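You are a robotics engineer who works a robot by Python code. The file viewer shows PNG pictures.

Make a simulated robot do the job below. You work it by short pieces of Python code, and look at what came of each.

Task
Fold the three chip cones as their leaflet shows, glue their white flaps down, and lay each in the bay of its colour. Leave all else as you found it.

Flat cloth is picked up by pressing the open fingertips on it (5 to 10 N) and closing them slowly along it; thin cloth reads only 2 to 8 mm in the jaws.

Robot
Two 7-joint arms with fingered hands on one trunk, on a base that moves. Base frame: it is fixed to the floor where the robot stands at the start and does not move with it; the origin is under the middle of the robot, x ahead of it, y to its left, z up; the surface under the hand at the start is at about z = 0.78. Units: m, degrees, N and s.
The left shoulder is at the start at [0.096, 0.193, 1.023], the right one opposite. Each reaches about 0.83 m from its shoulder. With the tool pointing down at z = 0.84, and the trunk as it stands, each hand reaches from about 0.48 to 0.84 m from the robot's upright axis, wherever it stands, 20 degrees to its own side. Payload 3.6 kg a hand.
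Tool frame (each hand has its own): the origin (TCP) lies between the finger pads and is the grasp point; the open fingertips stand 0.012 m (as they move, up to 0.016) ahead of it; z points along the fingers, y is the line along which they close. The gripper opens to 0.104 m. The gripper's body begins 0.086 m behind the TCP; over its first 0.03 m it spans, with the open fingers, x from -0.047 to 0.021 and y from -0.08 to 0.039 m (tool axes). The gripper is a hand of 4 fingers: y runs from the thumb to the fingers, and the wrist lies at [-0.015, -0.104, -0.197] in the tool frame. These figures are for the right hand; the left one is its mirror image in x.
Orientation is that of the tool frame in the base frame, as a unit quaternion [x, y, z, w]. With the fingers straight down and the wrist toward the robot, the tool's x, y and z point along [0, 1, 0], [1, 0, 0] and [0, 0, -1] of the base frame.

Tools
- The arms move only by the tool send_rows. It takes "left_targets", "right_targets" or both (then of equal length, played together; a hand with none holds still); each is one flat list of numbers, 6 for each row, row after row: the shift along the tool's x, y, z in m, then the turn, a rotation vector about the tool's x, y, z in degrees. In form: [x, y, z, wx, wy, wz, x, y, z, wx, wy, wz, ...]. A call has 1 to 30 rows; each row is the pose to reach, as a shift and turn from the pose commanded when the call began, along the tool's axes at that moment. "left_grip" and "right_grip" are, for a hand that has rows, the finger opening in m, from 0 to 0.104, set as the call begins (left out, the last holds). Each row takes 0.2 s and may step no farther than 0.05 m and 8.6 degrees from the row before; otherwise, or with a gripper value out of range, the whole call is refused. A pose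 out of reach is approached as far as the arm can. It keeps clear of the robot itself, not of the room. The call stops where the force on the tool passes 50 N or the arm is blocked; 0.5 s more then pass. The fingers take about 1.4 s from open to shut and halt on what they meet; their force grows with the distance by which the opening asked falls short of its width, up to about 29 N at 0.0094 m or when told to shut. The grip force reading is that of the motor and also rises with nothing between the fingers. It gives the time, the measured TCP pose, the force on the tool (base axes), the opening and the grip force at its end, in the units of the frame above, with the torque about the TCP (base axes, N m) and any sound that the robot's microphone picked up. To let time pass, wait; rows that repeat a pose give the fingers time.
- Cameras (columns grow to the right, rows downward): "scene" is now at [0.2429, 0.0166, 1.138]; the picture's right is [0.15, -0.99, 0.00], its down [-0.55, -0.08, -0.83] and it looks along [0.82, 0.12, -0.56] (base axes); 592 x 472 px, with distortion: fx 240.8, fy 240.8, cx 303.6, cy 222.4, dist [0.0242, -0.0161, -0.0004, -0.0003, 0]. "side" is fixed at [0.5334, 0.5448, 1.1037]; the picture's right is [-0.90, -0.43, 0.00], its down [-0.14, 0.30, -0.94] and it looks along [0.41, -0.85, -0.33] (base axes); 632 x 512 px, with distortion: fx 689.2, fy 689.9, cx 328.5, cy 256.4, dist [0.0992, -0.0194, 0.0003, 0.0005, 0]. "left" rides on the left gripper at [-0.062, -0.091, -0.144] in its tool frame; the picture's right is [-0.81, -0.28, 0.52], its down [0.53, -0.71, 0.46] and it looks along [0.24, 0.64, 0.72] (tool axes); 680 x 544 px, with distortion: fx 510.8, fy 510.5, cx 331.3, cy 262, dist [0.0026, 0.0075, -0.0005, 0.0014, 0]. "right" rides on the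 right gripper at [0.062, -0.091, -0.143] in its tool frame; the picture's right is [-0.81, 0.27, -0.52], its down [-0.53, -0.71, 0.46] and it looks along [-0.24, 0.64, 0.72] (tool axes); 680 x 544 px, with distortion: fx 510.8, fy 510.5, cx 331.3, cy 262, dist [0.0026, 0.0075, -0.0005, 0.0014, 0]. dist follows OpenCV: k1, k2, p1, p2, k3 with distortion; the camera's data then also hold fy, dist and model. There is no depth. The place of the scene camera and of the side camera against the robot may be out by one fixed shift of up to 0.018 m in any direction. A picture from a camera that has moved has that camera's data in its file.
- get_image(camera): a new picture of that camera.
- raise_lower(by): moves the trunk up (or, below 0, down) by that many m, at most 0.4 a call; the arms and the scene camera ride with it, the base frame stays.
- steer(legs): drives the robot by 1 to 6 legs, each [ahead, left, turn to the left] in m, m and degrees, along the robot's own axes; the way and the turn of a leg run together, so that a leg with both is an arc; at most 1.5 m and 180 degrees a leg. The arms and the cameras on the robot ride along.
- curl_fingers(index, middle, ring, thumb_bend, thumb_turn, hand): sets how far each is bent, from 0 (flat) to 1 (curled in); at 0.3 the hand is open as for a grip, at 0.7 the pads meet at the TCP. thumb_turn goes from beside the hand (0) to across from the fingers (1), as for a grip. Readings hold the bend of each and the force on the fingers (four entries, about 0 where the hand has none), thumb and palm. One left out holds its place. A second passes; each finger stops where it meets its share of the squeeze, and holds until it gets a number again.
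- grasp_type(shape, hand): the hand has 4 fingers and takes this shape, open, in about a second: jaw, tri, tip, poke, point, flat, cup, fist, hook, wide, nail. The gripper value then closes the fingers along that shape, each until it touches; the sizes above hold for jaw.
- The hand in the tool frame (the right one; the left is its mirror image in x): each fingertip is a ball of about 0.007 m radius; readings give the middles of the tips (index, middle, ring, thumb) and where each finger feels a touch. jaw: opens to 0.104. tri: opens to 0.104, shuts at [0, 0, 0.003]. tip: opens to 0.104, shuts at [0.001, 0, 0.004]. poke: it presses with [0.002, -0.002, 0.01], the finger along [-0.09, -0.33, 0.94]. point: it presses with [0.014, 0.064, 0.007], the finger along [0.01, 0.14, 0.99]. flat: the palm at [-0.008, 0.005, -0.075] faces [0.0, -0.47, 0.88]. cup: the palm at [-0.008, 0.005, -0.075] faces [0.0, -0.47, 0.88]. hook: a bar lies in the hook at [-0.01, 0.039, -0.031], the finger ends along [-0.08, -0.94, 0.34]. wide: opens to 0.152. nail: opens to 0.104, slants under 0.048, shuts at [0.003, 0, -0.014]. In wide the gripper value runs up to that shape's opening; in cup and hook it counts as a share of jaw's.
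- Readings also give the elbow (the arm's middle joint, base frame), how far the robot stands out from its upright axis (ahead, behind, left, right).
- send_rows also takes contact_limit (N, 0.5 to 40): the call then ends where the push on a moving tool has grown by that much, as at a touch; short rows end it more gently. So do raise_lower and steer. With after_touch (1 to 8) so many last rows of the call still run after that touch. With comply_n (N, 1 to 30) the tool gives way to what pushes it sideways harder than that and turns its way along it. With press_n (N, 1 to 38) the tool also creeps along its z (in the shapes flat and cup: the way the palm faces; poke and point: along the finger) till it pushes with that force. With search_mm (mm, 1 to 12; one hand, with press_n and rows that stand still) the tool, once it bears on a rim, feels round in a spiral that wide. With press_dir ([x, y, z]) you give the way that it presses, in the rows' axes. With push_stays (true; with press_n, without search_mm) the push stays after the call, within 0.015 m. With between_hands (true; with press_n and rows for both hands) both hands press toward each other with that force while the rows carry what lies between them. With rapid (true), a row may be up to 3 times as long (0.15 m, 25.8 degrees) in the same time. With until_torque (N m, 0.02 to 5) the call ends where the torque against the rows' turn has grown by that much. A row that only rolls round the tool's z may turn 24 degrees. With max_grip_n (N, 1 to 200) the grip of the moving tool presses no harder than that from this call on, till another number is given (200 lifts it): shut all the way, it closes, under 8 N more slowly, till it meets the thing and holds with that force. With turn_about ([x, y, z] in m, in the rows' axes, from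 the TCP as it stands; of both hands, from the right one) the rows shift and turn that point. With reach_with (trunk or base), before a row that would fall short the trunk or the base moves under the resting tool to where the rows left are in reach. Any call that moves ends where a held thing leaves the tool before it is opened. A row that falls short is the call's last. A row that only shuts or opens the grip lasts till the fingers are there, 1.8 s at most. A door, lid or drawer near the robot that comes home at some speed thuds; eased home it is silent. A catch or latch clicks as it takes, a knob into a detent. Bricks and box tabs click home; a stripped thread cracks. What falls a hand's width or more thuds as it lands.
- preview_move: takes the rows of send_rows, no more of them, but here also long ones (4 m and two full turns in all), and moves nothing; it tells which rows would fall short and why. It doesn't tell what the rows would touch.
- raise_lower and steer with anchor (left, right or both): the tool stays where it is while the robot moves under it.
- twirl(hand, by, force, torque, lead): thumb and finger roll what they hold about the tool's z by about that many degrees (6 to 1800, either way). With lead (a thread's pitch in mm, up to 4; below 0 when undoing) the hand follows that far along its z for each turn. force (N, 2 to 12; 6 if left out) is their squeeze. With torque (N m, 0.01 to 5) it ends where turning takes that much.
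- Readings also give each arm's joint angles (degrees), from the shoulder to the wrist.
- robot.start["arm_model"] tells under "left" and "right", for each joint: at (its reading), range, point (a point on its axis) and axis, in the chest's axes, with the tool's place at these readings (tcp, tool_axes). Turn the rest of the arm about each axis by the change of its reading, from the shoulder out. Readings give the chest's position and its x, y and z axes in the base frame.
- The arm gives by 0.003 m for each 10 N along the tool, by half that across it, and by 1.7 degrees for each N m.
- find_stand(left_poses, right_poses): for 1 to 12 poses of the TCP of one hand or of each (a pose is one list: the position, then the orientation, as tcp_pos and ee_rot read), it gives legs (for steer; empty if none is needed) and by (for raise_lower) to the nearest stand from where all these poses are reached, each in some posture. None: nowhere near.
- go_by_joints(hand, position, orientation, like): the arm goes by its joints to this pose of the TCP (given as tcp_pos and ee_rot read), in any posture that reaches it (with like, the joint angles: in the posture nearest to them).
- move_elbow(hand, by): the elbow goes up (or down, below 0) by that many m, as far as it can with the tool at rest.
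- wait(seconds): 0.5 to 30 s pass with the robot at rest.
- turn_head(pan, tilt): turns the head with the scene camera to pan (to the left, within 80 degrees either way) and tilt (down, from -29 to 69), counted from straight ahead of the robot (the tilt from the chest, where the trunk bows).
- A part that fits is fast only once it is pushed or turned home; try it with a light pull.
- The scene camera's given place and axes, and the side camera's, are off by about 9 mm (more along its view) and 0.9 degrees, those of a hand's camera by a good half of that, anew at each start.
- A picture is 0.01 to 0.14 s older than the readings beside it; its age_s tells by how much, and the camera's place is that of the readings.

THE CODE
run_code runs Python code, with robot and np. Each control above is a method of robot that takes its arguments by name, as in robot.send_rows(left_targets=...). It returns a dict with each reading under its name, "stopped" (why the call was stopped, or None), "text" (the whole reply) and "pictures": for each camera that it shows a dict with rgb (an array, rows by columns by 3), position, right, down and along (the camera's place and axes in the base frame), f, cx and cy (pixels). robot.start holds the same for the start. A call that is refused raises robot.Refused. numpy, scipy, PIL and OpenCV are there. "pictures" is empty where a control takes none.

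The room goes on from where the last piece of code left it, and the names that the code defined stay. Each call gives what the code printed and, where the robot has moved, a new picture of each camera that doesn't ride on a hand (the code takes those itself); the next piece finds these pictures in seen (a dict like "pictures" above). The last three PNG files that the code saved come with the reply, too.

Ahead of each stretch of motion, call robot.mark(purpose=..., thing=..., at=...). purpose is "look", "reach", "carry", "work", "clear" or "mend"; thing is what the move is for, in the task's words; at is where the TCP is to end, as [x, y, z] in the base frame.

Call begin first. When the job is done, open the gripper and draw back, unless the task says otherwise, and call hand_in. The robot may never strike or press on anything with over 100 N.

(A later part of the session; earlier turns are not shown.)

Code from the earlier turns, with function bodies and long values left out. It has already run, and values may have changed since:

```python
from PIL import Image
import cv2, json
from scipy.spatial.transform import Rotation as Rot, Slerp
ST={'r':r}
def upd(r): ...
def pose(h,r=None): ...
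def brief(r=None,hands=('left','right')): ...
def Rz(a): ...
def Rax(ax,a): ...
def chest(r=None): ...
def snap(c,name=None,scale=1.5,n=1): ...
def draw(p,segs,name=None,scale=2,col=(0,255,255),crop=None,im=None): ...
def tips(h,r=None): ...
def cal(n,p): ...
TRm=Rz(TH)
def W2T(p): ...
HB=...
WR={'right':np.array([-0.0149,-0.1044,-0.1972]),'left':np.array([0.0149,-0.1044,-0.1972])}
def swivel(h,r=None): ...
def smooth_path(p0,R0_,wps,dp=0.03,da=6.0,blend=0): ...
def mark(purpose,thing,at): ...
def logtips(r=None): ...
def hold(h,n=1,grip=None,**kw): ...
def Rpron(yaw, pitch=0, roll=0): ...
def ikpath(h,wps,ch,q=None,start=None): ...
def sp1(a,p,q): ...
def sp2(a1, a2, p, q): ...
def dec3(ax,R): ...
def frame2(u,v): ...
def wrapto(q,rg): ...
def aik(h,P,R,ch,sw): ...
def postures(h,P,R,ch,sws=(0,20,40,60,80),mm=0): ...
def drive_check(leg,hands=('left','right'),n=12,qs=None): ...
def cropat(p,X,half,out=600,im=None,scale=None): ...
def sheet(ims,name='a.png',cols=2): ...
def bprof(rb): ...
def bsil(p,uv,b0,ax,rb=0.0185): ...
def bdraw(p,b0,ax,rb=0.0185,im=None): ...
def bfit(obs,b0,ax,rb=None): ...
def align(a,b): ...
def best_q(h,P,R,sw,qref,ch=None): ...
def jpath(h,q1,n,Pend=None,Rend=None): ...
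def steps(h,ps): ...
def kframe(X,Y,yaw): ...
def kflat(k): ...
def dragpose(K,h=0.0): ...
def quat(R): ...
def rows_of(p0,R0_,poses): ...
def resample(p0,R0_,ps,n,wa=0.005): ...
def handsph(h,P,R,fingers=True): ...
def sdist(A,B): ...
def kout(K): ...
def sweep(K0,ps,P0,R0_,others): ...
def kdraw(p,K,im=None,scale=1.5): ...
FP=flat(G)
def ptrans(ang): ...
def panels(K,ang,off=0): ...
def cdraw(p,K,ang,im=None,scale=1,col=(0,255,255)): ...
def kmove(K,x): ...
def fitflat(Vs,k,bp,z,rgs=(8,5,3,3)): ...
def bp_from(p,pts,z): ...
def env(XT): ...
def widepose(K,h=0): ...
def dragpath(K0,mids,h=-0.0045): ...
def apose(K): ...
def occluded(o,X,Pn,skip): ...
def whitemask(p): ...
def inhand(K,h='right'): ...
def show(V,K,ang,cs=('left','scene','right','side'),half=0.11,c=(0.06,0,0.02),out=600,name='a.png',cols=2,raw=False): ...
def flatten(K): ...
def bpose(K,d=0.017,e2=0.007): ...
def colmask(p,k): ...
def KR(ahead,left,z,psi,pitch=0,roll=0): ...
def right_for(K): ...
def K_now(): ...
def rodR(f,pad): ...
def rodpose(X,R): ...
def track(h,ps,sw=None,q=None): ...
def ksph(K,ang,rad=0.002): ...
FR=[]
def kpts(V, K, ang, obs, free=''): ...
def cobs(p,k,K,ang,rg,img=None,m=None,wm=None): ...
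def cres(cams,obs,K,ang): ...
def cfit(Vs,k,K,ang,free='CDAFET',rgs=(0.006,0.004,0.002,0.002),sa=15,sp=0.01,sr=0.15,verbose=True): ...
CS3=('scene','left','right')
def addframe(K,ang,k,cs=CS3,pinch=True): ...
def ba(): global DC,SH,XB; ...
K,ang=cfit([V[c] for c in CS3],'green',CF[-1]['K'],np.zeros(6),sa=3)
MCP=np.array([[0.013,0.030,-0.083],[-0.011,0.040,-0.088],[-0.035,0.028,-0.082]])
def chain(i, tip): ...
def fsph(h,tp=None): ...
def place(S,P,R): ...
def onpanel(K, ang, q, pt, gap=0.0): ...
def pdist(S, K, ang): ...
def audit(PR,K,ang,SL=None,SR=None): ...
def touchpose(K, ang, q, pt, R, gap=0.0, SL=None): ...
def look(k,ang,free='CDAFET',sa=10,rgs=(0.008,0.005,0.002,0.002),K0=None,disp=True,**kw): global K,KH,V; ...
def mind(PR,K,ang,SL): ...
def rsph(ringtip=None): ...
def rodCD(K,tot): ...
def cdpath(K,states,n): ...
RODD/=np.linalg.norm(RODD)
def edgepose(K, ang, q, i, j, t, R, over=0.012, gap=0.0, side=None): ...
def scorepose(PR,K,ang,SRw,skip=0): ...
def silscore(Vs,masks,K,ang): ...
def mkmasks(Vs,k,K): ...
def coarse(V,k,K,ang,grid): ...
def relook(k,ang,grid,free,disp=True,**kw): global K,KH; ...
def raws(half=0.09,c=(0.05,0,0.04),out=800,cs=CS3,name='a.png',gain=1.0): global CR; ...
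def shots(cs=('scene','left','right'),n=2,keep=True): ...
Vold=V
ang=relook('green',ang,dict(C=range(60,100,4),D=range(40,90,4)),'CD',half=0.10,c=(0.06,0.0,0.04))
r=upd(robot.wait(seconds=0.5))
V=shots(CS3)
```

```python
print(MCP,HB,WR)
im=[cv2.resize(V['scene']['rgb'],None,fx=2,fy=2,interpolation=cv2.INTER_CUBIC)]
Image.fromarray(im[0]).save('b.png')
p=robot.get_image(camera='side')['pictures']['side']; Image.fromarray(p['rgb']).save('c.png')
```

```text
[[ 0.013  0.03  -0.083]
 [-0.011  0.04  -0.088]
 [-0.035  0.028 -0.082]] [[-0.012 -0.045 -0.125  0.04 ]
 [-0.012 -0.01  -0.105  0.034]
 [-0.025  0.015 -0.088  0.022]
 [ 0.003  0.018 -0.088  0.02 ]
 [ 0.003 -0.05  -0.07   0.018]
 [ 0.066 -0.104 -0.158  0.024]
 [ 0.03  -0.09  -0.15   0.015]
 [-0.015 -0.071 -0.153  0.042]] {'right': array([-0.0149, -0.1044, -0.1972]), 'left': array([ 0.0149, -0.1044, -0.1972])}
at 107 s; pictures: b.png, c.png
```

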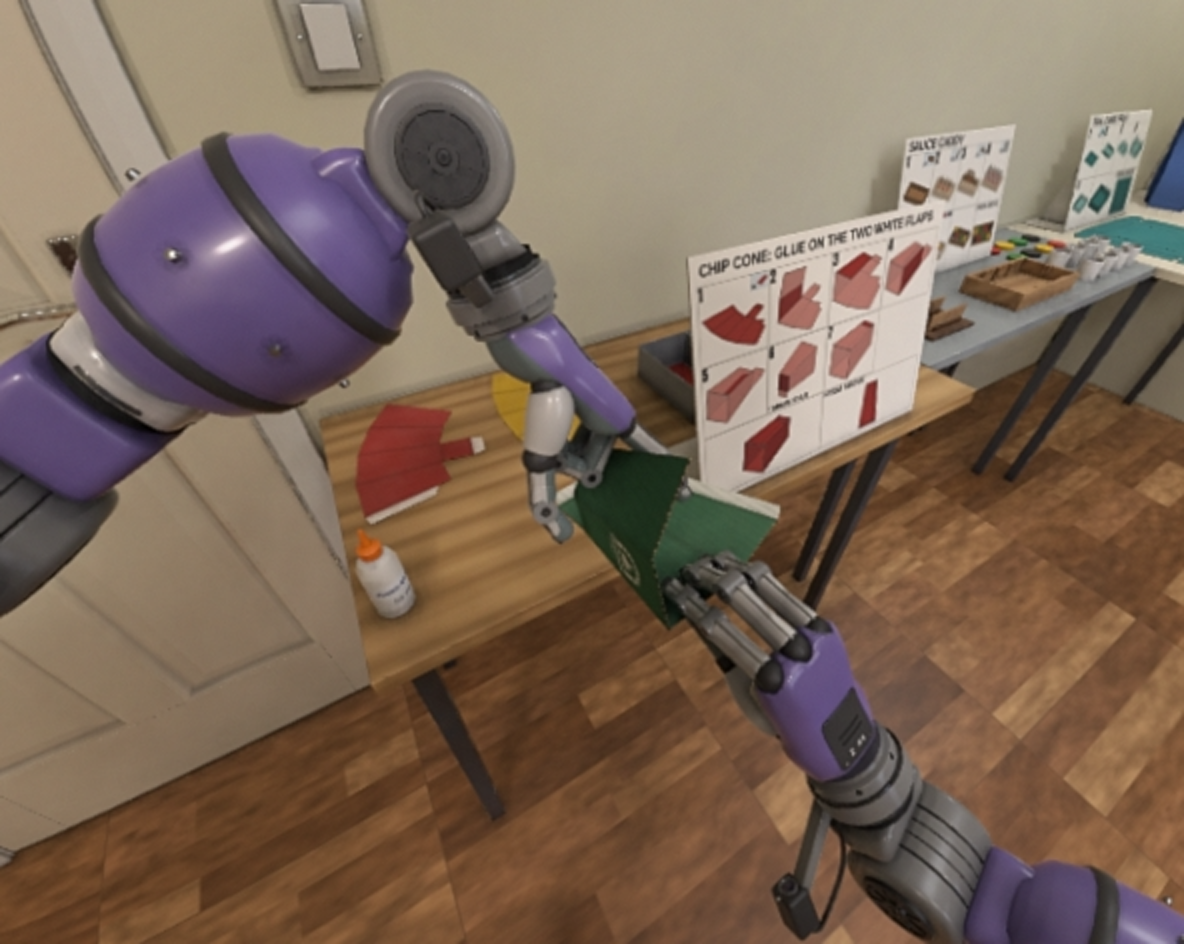

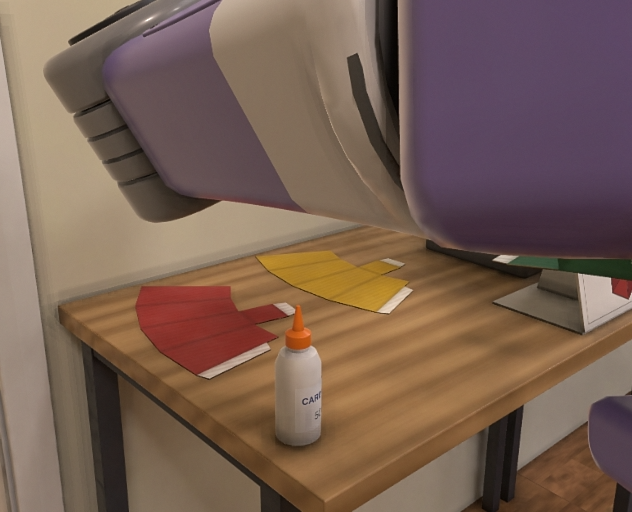

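```python
ims=[robot.get_image(camera='scene')['pictures']['scene']['rgb'].astype(float) for _ in range(8)]
m=np.mean(ims,0).astype(np.uint8)
Image.fromarray(cv2.resize(m[95:255,335:480],None,fx=8,fy=8,interpolation=cv2.INTER_CUBIC)).save('b.png')
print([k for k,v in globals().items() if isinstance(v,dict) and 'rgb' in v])
a=relook('green',[85,60,0,0,0,0],dict(C=range(70,110,5),D=range(30,90,5)),'CD',half=0.12)
P,R=pose('left'); print((tips('left')-K[0])@K[1]); print((np.array([[-0.0129, 0.0437, -0.0605], [0.0103, 0.0324, -0.0279]])@R.T+P-K[0])@K[1]); print((R@RODD)@K[1]); print({k:((v-K[0])@K[1]).round(3) for k,v in panels(K,a).items() if k in 'CD'})
```

```text
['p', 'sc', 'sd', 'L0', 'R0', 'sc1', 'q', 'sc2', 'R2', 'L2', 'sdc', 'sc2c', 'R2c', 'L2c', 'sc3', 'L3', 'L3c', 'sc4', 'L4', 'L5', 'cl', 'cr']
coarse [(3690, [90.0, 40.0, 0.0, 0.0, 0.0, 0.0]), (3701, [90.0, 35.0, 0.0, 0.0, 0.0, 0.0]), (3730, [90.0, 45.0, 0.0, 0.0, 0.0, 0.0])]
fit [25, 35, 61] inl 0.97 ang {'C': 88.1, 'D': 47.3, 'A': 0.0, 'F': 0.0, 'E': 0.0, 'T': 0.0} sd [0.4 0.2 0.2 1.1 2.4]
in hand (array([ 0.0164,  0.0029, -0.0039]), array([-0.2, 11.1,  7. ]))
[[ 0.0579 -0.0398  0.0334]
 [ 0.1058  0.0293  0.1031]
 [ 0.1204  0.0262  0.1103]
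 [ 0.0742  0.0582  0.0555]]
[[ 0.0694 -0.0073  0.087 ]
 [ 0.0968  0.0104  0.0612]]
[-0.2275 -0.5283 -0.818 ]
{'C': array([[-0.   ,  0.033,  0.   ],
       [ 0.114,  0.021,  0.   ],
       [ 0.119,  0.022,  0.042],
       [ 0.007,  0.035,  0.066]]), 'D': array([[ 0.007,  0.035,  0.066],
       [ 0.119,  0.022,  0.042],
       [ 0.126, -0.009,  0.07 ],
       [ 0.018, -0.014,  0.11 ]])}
at 107 s; pictures: b.png, a.png
```

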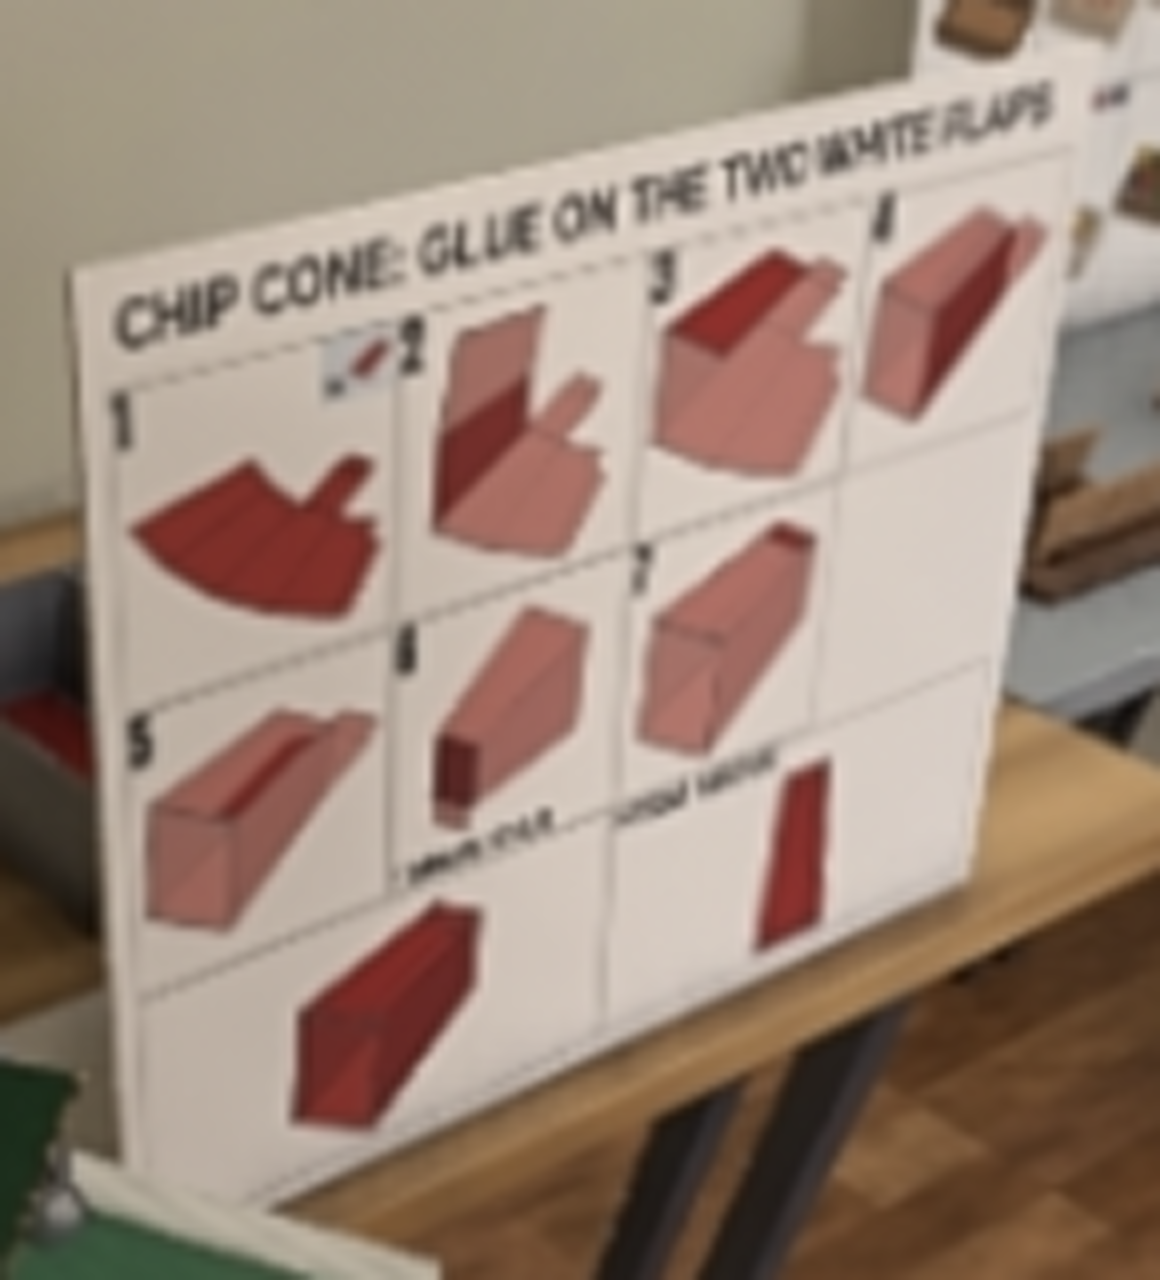

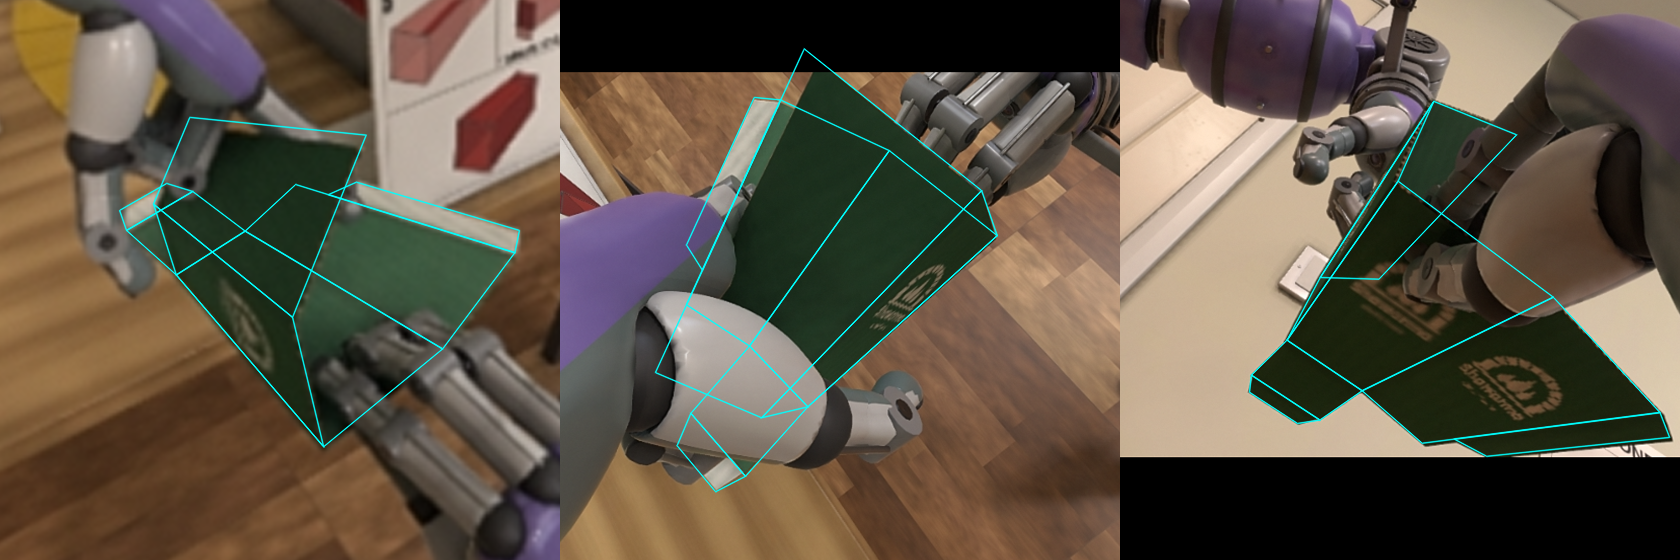

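```python
ims=[]
for q in CS3:
    c=cropat(V[q],K[0]+K[1]@np.array([0.05,0,0.07]),0.07,800); im=np.clip(255*(c['rgb']/255.)**(1/1.6),0,255).astype(np.uint8)
    for d,col in ((45,(255,0,0)),(55,(255,255,0)),(65,(0,255,255)),(75,(255,0,255))):
        Q=panels(K,[88,d,0,0,0,0])['D']; im=draw(c,[(Q[i],Q[(i+1)%4]) for i in range(4)],im=im,col=col)
    ims.append(im)
sheet(ims,'a.png',2)
```

```text
at 107 s; pictures: a.png
```

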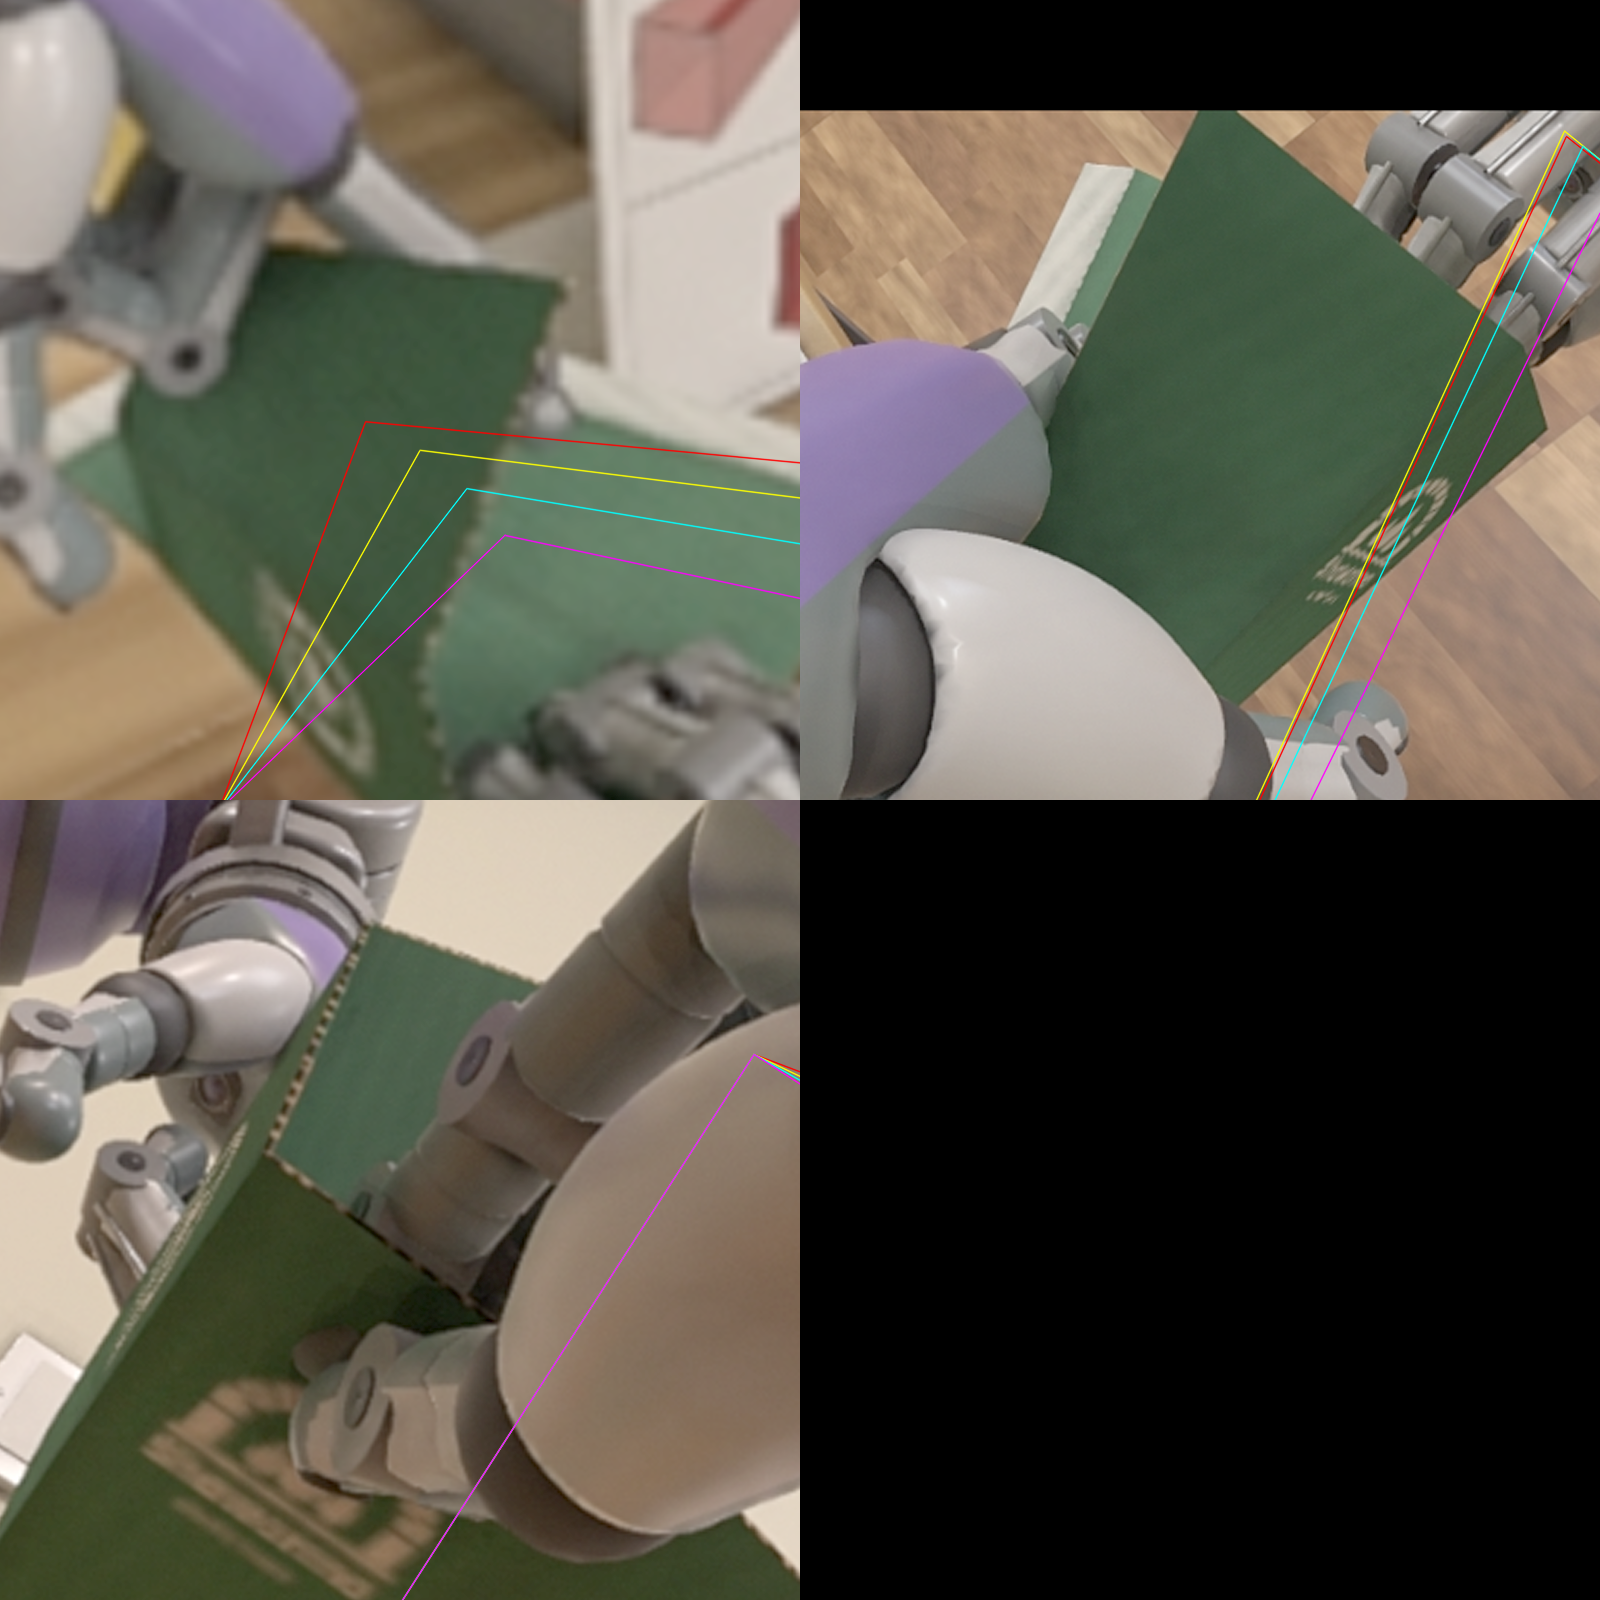

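```python
ims=[]
for q in CS3:
    c=cropat(V[q],K[0]+K[1]@np.array([0.05,0,0.07]),0.08,800); im=np.clip(255*(c['rgb']/255.)**(1/1.6),0,255).astype(np.uint8)
    for d,col in ((45,(255,0,0)),(55,(255,255,0)),(65,(0,255,255)),(75,(255,0,255))):
        Q=panels(K,[88,d,0,0,0,0])['D']; im=draw(c,[(Q[i],Q[(i+1)%4]) for i in range(4)],im=im,col=col,scale=1)
    ims.append(im)
sheet(ims,'a.png',2)
```

```text
at 107 s; pictures: a.png
```

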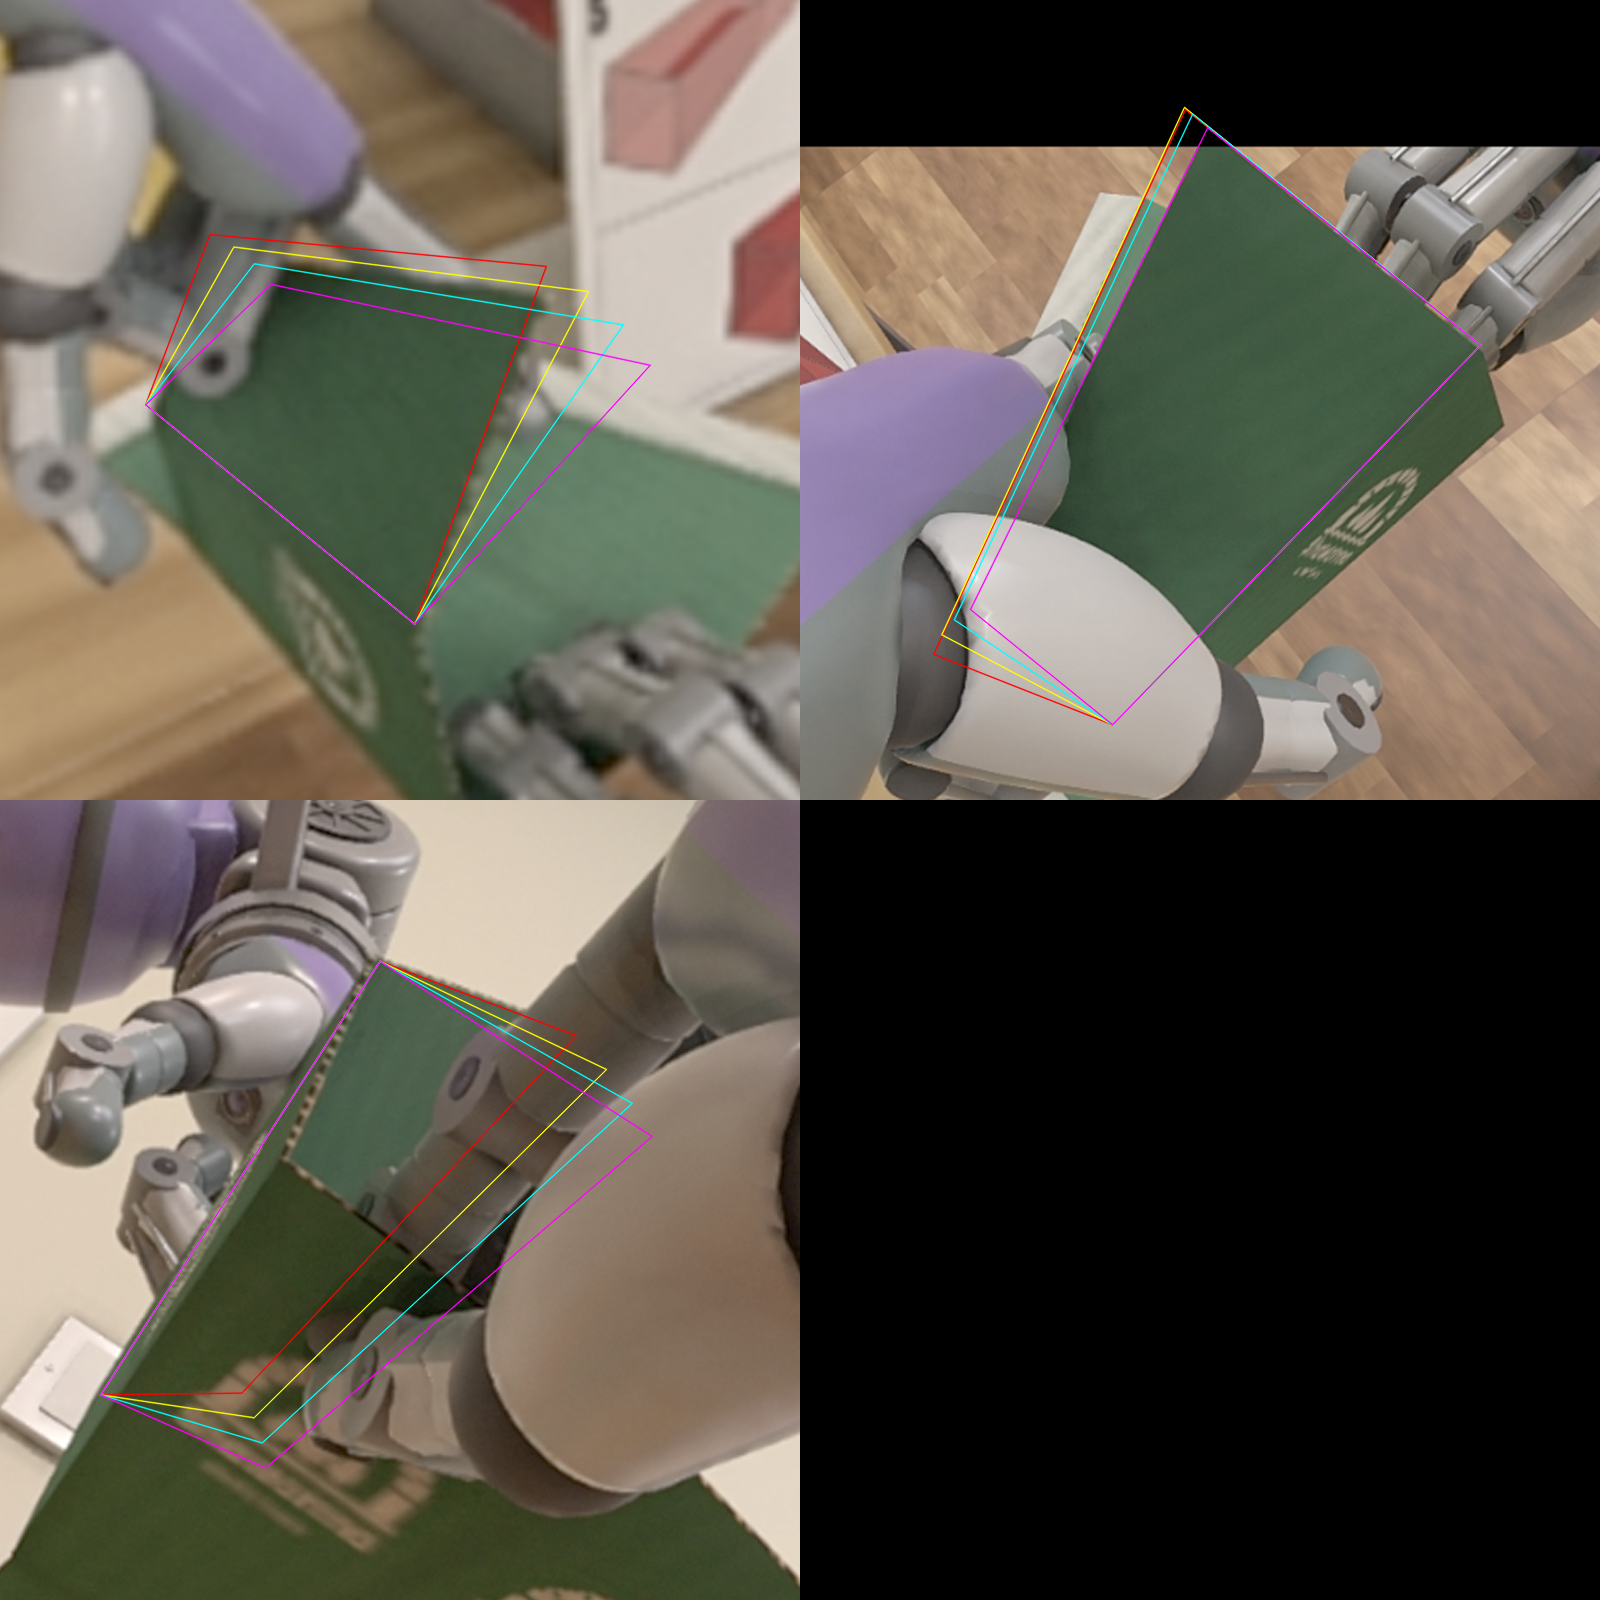

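```python
V2=shots(('side','scene'),keep=False)
ims=[]
for q in ('side','scene'):
    for k in ('red','yellow'):
        Kf=kflat(k); c=cropat(V2[q],Kf[0]+Kf[1]@np.array([0.07,0.03,0.0]),0.13,800)
        ims.append(cdraw(c,Kf,[0]*6))
sheet(ims,'a.png',2)
print(len(FR),[f[1]['time_s'] for f in FR])
```

```text
15 [76.8, 78.5, 79.3, 86.0, 90.0, 92.0, 93.2, 94.1, 95.1, 97.7, 100.1, 105.6, 105.6, 106.7, 106.7]
at 107 s; pictures: a.png
```

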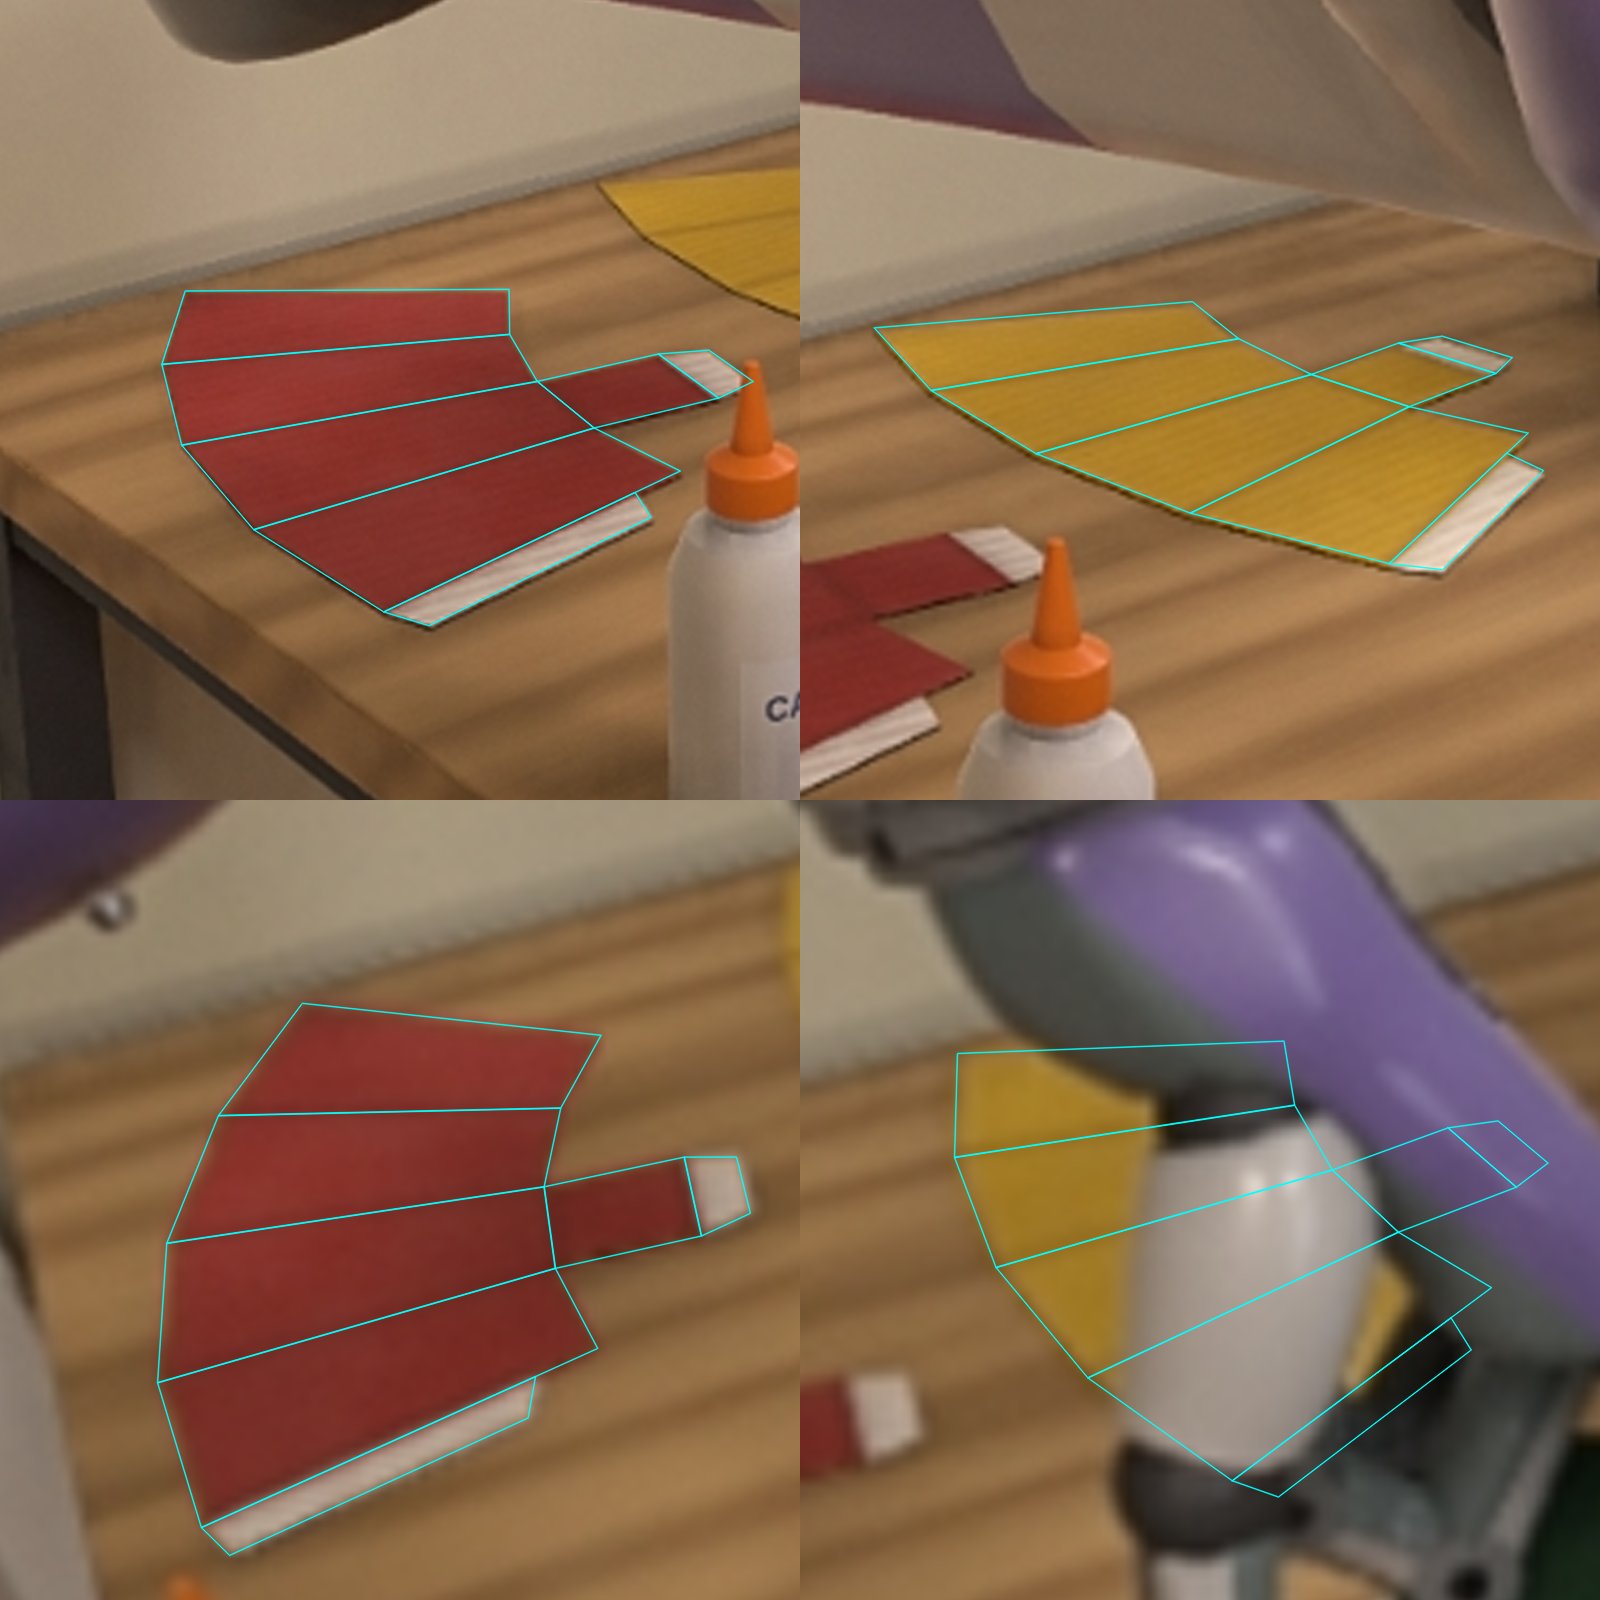

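```python
P,R=pose('left'); print('tcp in K',(P-K[0])@K[1],'\naxes',(K[1].T@R).round(2).T)
for i in range(3):
    for tp in ([[0.006,0.059,0.003],[-0.011,0.059,0.004],[-0.028,0.06,0]][i],[[0.006,0.007,0.004],[-0.011,0.007,0.004],[-0.027,0.008,0]][i]):
        c=np.array(chain(i,np.array(tp))); d=np.diff(c,axis=0); print(i,c.round(3).tolist(),np.degrees(np.arctan2(d[:,1],d[:,2])).round())
def Rhook(Kx,phi,tilt=0,yaw=0):
    # left hand pronated, fingers at angle phi in the (e2,e3) plane, tool x along e1 pitched down by tilt
    z=np.array([0,np.cos(np.radians(phi)),np.sin(np.radians(phi))]); x=np.array([1.,0,0])
    return Kx[1]@Rz(yaw)@Rax([0,1,0],tilt)@np.array([x,np.cross(z,x),z]).T
# unloaded cone frame
Pr,Rr=pose('right'); piv=Pr; K0=(piv+K[1]@Rax([0,1,0],-8)@K[1].T@(K[0]-piv),K[1]@Rax([0,1,0],-8))
print(W2T(K0[0]),(TRm.T@K0[1]).round(2))
for yaw in (0,-15,-30):
  for phi in (190,205):
    Rt=Rhook(K0,phi,8,yaw); Pt=K0[0]+K0[1]@np.array([0.09,0.01,0.045]); print(yaw,phi,postures('left',Pt,Rt,chest(),sws=(0,20,40,60,80,100)))
print(swivel('left'))
print(robot.start['arm_model']['left'] if False else [j['range'] for j in robot.start['arm_model']['left']['joints']] if 'joints' in robot.start['arm_model']['left'] else robot.start['arm_model']['left'])
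```

```text
tcp in K [0.0982 0.0534 0.052 ] 
axes [[ 0.95 -0.29 -0.08]
 [-0.3  -0.84 -0.45]
 [ 0.06  0.46 -0.89]]
0 [[0.013, 0.03, -0.083], [0.009, 0.054, -0.039], [0.007, 0.059, -0.014], [0.006, 0.059, 0.003]] [29. 12. -1.]
0 [[0.013, 0.03, -0.083], [0.009, 0.028, -0.033], [0.007, 0.017, -0.009], [0.006, 0.007, 0.004]] [ -3. -23. -38.]
1 [[-0.011, 0.04, -0.088], [-0.011, 0.068, -0.041], [-0.011, 0.067, -0.012], [-0.011, 0.059, 0.004]] [ 31.  -2. -27.]
1 [[-0.011, 0.04, -0.088], [-0.011, 0.035, -0.033], [-0.011, 0.02, -0.008], [-0.011, 0.007, 0.004]] [ -6. -30. -48.]
2 [[-0.035, 0.028, -0.082], [-0.031, 0.057, -0.041], [-0.029, 0.062, -0.016], [-0.028, 0.06, 0.0]] [35. 11. -7.]
2 [[-0.035, 0.028, -0.082], [-0.031, 0.033, -0.032], [-0.028, 0.021, -0.01], [-0.027, 0.008, -0.0]] [  6. -28. -53.]
[-0.159  -0.2428  0.163 ] [[ 0.99 -0.14  0.  ]
 [ 0.14  0.99  0.05]
 [-0.01 -0.05  1.  ]]
0 190 [(0, [24, 0, -3, 121, 108, -36, -80], 23), (0, [24, 0, -3, 121, -72, 36, 100], 23), (20, [26, 17, -14, 121, 134, -20, -99], 23), (20, [26, 17, -14, 121, -46, 20, 81], 23), (40, [33, 33, -28, 121, -160, -16, -159], 4), (40, [33, 33, -28, 121, 20, 16, 21], 23), (60, [46, 46, -47, 121, -117, -28, 165], 7), (60, [46, 46, -47, 121, 63, 28, -15], 23), (80, [69, 54, -76, 121, -100, -45, 155], 17), (80, [69, 54, -76, 121, 80, 45, -25], 23), (100, [97, 53, -110, 121, -90, -63, 153], 19), (100, [97, 53, -110, 121, 90, 63, -27], 23)]
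0 205 [(0, [28, 0, 1, 129, 74, -46, -45], 15), (0, [28, 0, 1, 129, -106, 46, 135], 15), (20, [29, 17, -10, 129, 75, -28, -37], 15), (20, [29, 17, -10, 129, -105, 28, 143], 15), (40, [34, 34, -22, 129, 64, -10, -17], 15), (40, [34, 34, -22, 129, -116, 10, 163], 9), (60, [46, 49, -39, 129, -63, -10, 118], 15), (60, [46, 49, -39, 129, 117, 10, -62], 15), (80, [70, 60, -69, 129, -75, -28, 138], 15), (80, [70, 60, -69, 129, 105, 28, -42], 15), (100, [105, 60, -109, 129, -75, -46, 146], 15), (100, [105, 60, -109, 129, 105, 46, -34], 15)]
-15 190 [(0, [32, 0, 3, 112, 111, -55, -72], 23), (0, [32, 0, 3, 112, -69, 55, 108], 23), (20, [33, 16, -9, 112, 129, -40, -83], 32), (20, [33, 16, -9, 112, -51, 40, 97], 32), (40, [37, 31, -23, 112, 160, -29, -108], 4), (40, [37, 31, -23, 112, -20, 29, 72], 32), (60, [48, 45, -42, 112, -159, -30, -144], 5), (60, [48, 45, -42, 112, 21, 30, 36], 32), (80, [69, 54, -69, 112, -128, -40, -168], 4), (80, [69, 54, -69, 112, 52, 40, 12], 32), (100, [96, 55, -104, 112, 70, 55, 1], 32)]
-15 205 [(0, [36, 1, 6, 119, 89, -62, -50], 24), (0, [36, 1, 6, 119, -91, 62, 130], 24), (20, [36, 17, -5, 119, 99, -45, -52], 25), (20, [36, 17, -5, 119, -81, 45, 128], 25), (40, [40, 33, -18, 119, 116, -28, -61], 25), (40, [40, 33, -18, 119, -64, 28, 119], 25), (60, [50, 48, -35, 119, 160, -15, -97], 4), (60, [50, 48, -35, 119, -20, 15, 83], 25), (80, [71, 59, -64, 119, -134, -20, -157], 15), (80, [71, 59, -64, 119, 46, 20, 23], 25), (100, [105, 61, -105, 119, 73, 35, 3], 25)]
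-30 190 [(0, [41, 1, 6, 101, 115, -70, -68], 24), (0, [41, 1, 6, 101, -65, 70, 112], 24), (20, [42, 16, -8, 101, 131, -57, -77], 33), (20, [42, 16, -8, 101, -49, 57, 103], 39), (40, [46, 30, -23, 101, 153, -47, -93], 11), (40, [46, 30, -23, 101, -27, 47, 87], 43), (60, [56, 43, -42, 101, 1, 44, 65], 43), (80, [74, 51, -69, 101, -152, -48, -137], 12), (80, [74, 51, -69, 101, 28, 48, 43], 43), (100, [98, 52, -101, 101, -130, -58, -152], 20), (100, [98, 52, -101, 101, 50, 58, 28], 43)]
-30 205 [(0, [46, 2, 8, 107, 99, -77, -53], 25), (0, [46, 2, 8, 107, -81, 77, 127], 25), (20, [46, 17, -5, 107, 112, -61, -58], 37), (20, [46, 17, -5, 107, -68, 61, 122], 37), (40, [49, 33, -19, 107, 130, -47, -68], 34), (40, [49, 33, -19, 107, -50, 47, 112], 37), (60, [59, 46, -38, 107, 156, -37, -88], 8), (60, [59, 46, -38, 107, -24, 37, 92], 37), (80, [78, 56, -66, 107, 11, 35, 63], 37), (100, [106, 57, -102, 107, -139, -42, -141], 25), (100, [106, 57, -102, 107, 41, 42, 39], 37)]
63
{'at': [105.73, 48.5, -24.68, 113.9, 61.9, -115.17, 37.95], 'range': [[-66.0, 170.0], [-23.0, 147.0], [-147.0, 147.0], [2.0, 144.0], [-164.0, 164.0], [-115.0, 115.0], [-172.0, 172.0]], 'point': [[0.02, 0.1246, 0.0], [0.02, 0.1926, 0.0], [0.0797, 0.2627, 0.0168], [0.2206, 0.4182, 0.084], [0.219, 0.3836, 0.1743], [0.1782, 0.2747, 0.3318], [0.231, 0.2747, 0.3164]], 'axis': [[0.0, -1.0, 0.0], [-0.2711, 0.0, 0.9625], [-0.6378, -0.749, -0.1796], [0.7683, -0.602, -0.2175], [0.2084, 0.5564, -0.8043], [-0.1721, -0.7887, -0.5902], [-0.96, -0.0001, 0.28]], 'slides': [False, False, False, False, False, False, False], 'tcp': [0.3799, 0.2597, 0.2362], 'tool_axes': [[-0.0001, 1.0, -0.0002], [0.8014, 0.0002, 0.5982], [0.5982, -0.0001, -0.8014]]}
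at 107 s; pictures: none, as the robot has not moved
```

```python
JO=[[-0.006,0.059,0.003],[0.011,0.059,0.004],[0.028,0.06,0],[0,-0.06,0.002]]
SLo=fsph('left',JO); SLr=fsph('left')
P,R=pose('left'); tp=tips('left')[0]
Rt=Rhook(K0,195,8,0); Pt=K0[0]+K0[1]@np.array([0.09,0.095,0.06])
from scipy.spatial.transform import Slerp
sl=Slerp([0,1],Rot.from_matrix([R,Rt])); Rm=lambda t:sl(t).as_matrix()
kp=lambda *x:K0[0]+K0[1]@np.array(x)
print((tp-K0[0])@K0[1], np.degrees(Rot.from_matrix(R.T@Rt).magnitude()))
w1=rodpose(kp(0.075,-0.018,0.085),Rm(0.08)); w2=rodpose(kp(0.088,0.012,0.122),Rm(0.35))
ps1=smooth_path(P,R,[w1,w2],0.02,6,1)
ps2=smooth_path(*w2,[(kp(0.095,0.125,0.10),Rm(0.65)),(Pt,Rt)],0.02,7,1)
for (p_,R_),(q,e) in zip(ps1+ps2,track('left',ps1+ps2)):
    S=SLr if any(p_ is x[0] for x in ps1) else SLo
    print(((p_-K0[0])@K0[1]).round(3),q.round(),round(e,4),audit((p_,R_),K0,[90,15,0,0,0,0],S),'|',audit((p_,R_),K0,[88,47,0,0,0,0],S)[:35])
```

```text
[ 0.0627 -0.0398  0.0273] 103.82712590233216
[0.109 0.06  0.055] [ 106.   33.  -55.   99.   94. -100.    2.] 0.0 tip 0.0402 index 0.0103 rest -0.010(D) right 0.054 env 0.192 | tip 0.0398 index 0.0043 rest 0.007(
[0.112 0.067 0.071] [107.  35. -53. 102.  95. -99.   3.] 0.0 tip 0.0407 index 0.0171 rest 0.005(D) right 0.071 env 0.202 | tip 0.0209 index 0.0075 rest 0.025(
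[0.114 0.073 0.082] [106.  38. -51. 104.  96. -98.   3.] 0.0 tip 0.0305 index 0.0220 rest 0.019(D) right 0.087 env 0.211 | tip 0.0057 index 0.0046 rest 0.040(
[0.115 0.079 0.085] [104.  41. -48. 108.  96. -94.   4.] 0.0 tip 0.0225 index 0.0202 rest 0.029(D) right 0.097 env 0.209 | tip 0.0021 index 0.0079 rest 0.050(
[0.115 0.084 0.084] [100.  45. -45. 113.  95. -88.   4.] 0.0 tip 0.0161 index 0.0157 rest 0.036(D) right 0.104 env 0.204 | tip 0.0071 index 0.0147 rest 0.057(
[0.114 0.089 0.082] [ 95.  50. -42. 118.  95. -83.   3.] 0.0 tip 0.0119 index 0.0144 rest 0.044(D) right 0.112 env 0.199 | tip 0.0156 index 0.0235 rest 0.064(
[0.114 0.094 0.081] [ 90.  54. -39. 122.  95. -76.   3.] 0.0 tip 0.0120 index 0.0174 rest 0.052(D) right 0.120 env 0.194 | tip 0.0254 index 0.0333 rest 0.071(
[0.114 0.099 0.079] [ 85.  58. -35. 126.  94. -69.   2.] 0.0 tip 0.0170 index 0.0239 rest 0.060(D) right 0.128 env 0.189 | tip 0.0359 index 0.0438 rest 0.075(
[0.11  0.104 0.083] [ 78.  63. -31. 130.  95. -60.   1.] 0.0 tip 0.0281 index 0.0318 rest 0.026(D) right 0.114 env 0.159 | tip 0.0423 index 0.0491 rest 0.041(
[0.106 0.109 0.088] [ 70.  69. -27. 134.  95. -50.   0.] 0.0001 tip 0.0367 index 0.0412 rest 0.035(D) right 0.123 env 0.163 | tip 0.0533 index 0.0605 rest 0.053(
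[0.103 0.114 0.092] [ 61.  75. -22. 137.  96. -38.  -2.] 0.0001 tip 0.0458 index 0.0514 rest 0.045(D) right 0.132 env 0.167 | tip 0.0647 index 0.0722 rest 0.064(
[0.099 0.12  0.096] [ 50.  84. -18. 140.  99. -22.  -6.] 0.0 tip 0.0559 index 0.0623 rest 0.056(D) right 0.142 env 0.171 | tip 0.0763 index 0.0840 rest 0.076(
[0.096 0.122 0.097] [ 45.  92. -21. 142. 126.  -6. -35.] 0.0031 tip 0.0634 index 0.0704 rest 0.064(D) right 0.149 env 0.174 | tip 0.0846 index 0.0924 rest 0.085(
[0.094 0.12  0.093] [ 10.  85.  10. 142. 147.  -4. -63.] 0.0071 tip 0.0648 index 0.0721 rest 0.065(D) right 0.150 env 0.172 | tip 0.0859 index 0.0938 rest 0.086(
[0.093 0.115 0.087] [ 16.  75.   1. 142. 147.  -3. -70.] 0.0061 tip 0.0633 index 0.0708 rest 0.064(D) right 0.148 env 0.170 | tip 0.0838 index 0.0916 rest 0.084(
[0.093 0.11  0.08 ] [ 15.  65.  -2. 142. 144.  -3. -75.] 0.0016 tip 0.0620 index 0.0697 rest 0.063(D) right 0.136 env 0.168 | tip 0.0817 index 0.0893 rest 0.083(
[0.092 0.105 0.073] [ 14.  54.  -3. 140. 140.  -6. -80.] 0.0001 tip 0.0610 index 0.0688 rest 0.062(D) right 0.124 env 0.159 | tip 0.0794 index 0.0868 rest 0.080(
[0.091 0.1   0.067] [ 13.  41.  -3. 138. 138. -12. -85.] 0.0001 tip 0.0603 index 0.0681 rest 0.061(D) right 0.113 env 0.150 | tip 0.0770 index 0.0841 rest 0.078(
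[0.09  0.095 0.06 ] [ 12.  29.  -2. 134. 137. -20. -91.] 0.0 tip 0.0598 index 0.0676 rest 0.061(D) right 0.102 env 0.143 | tip 0.0744 index 0.0811 rest 0.074(
at 107 s; pictures: none, as the robot has not moved
```

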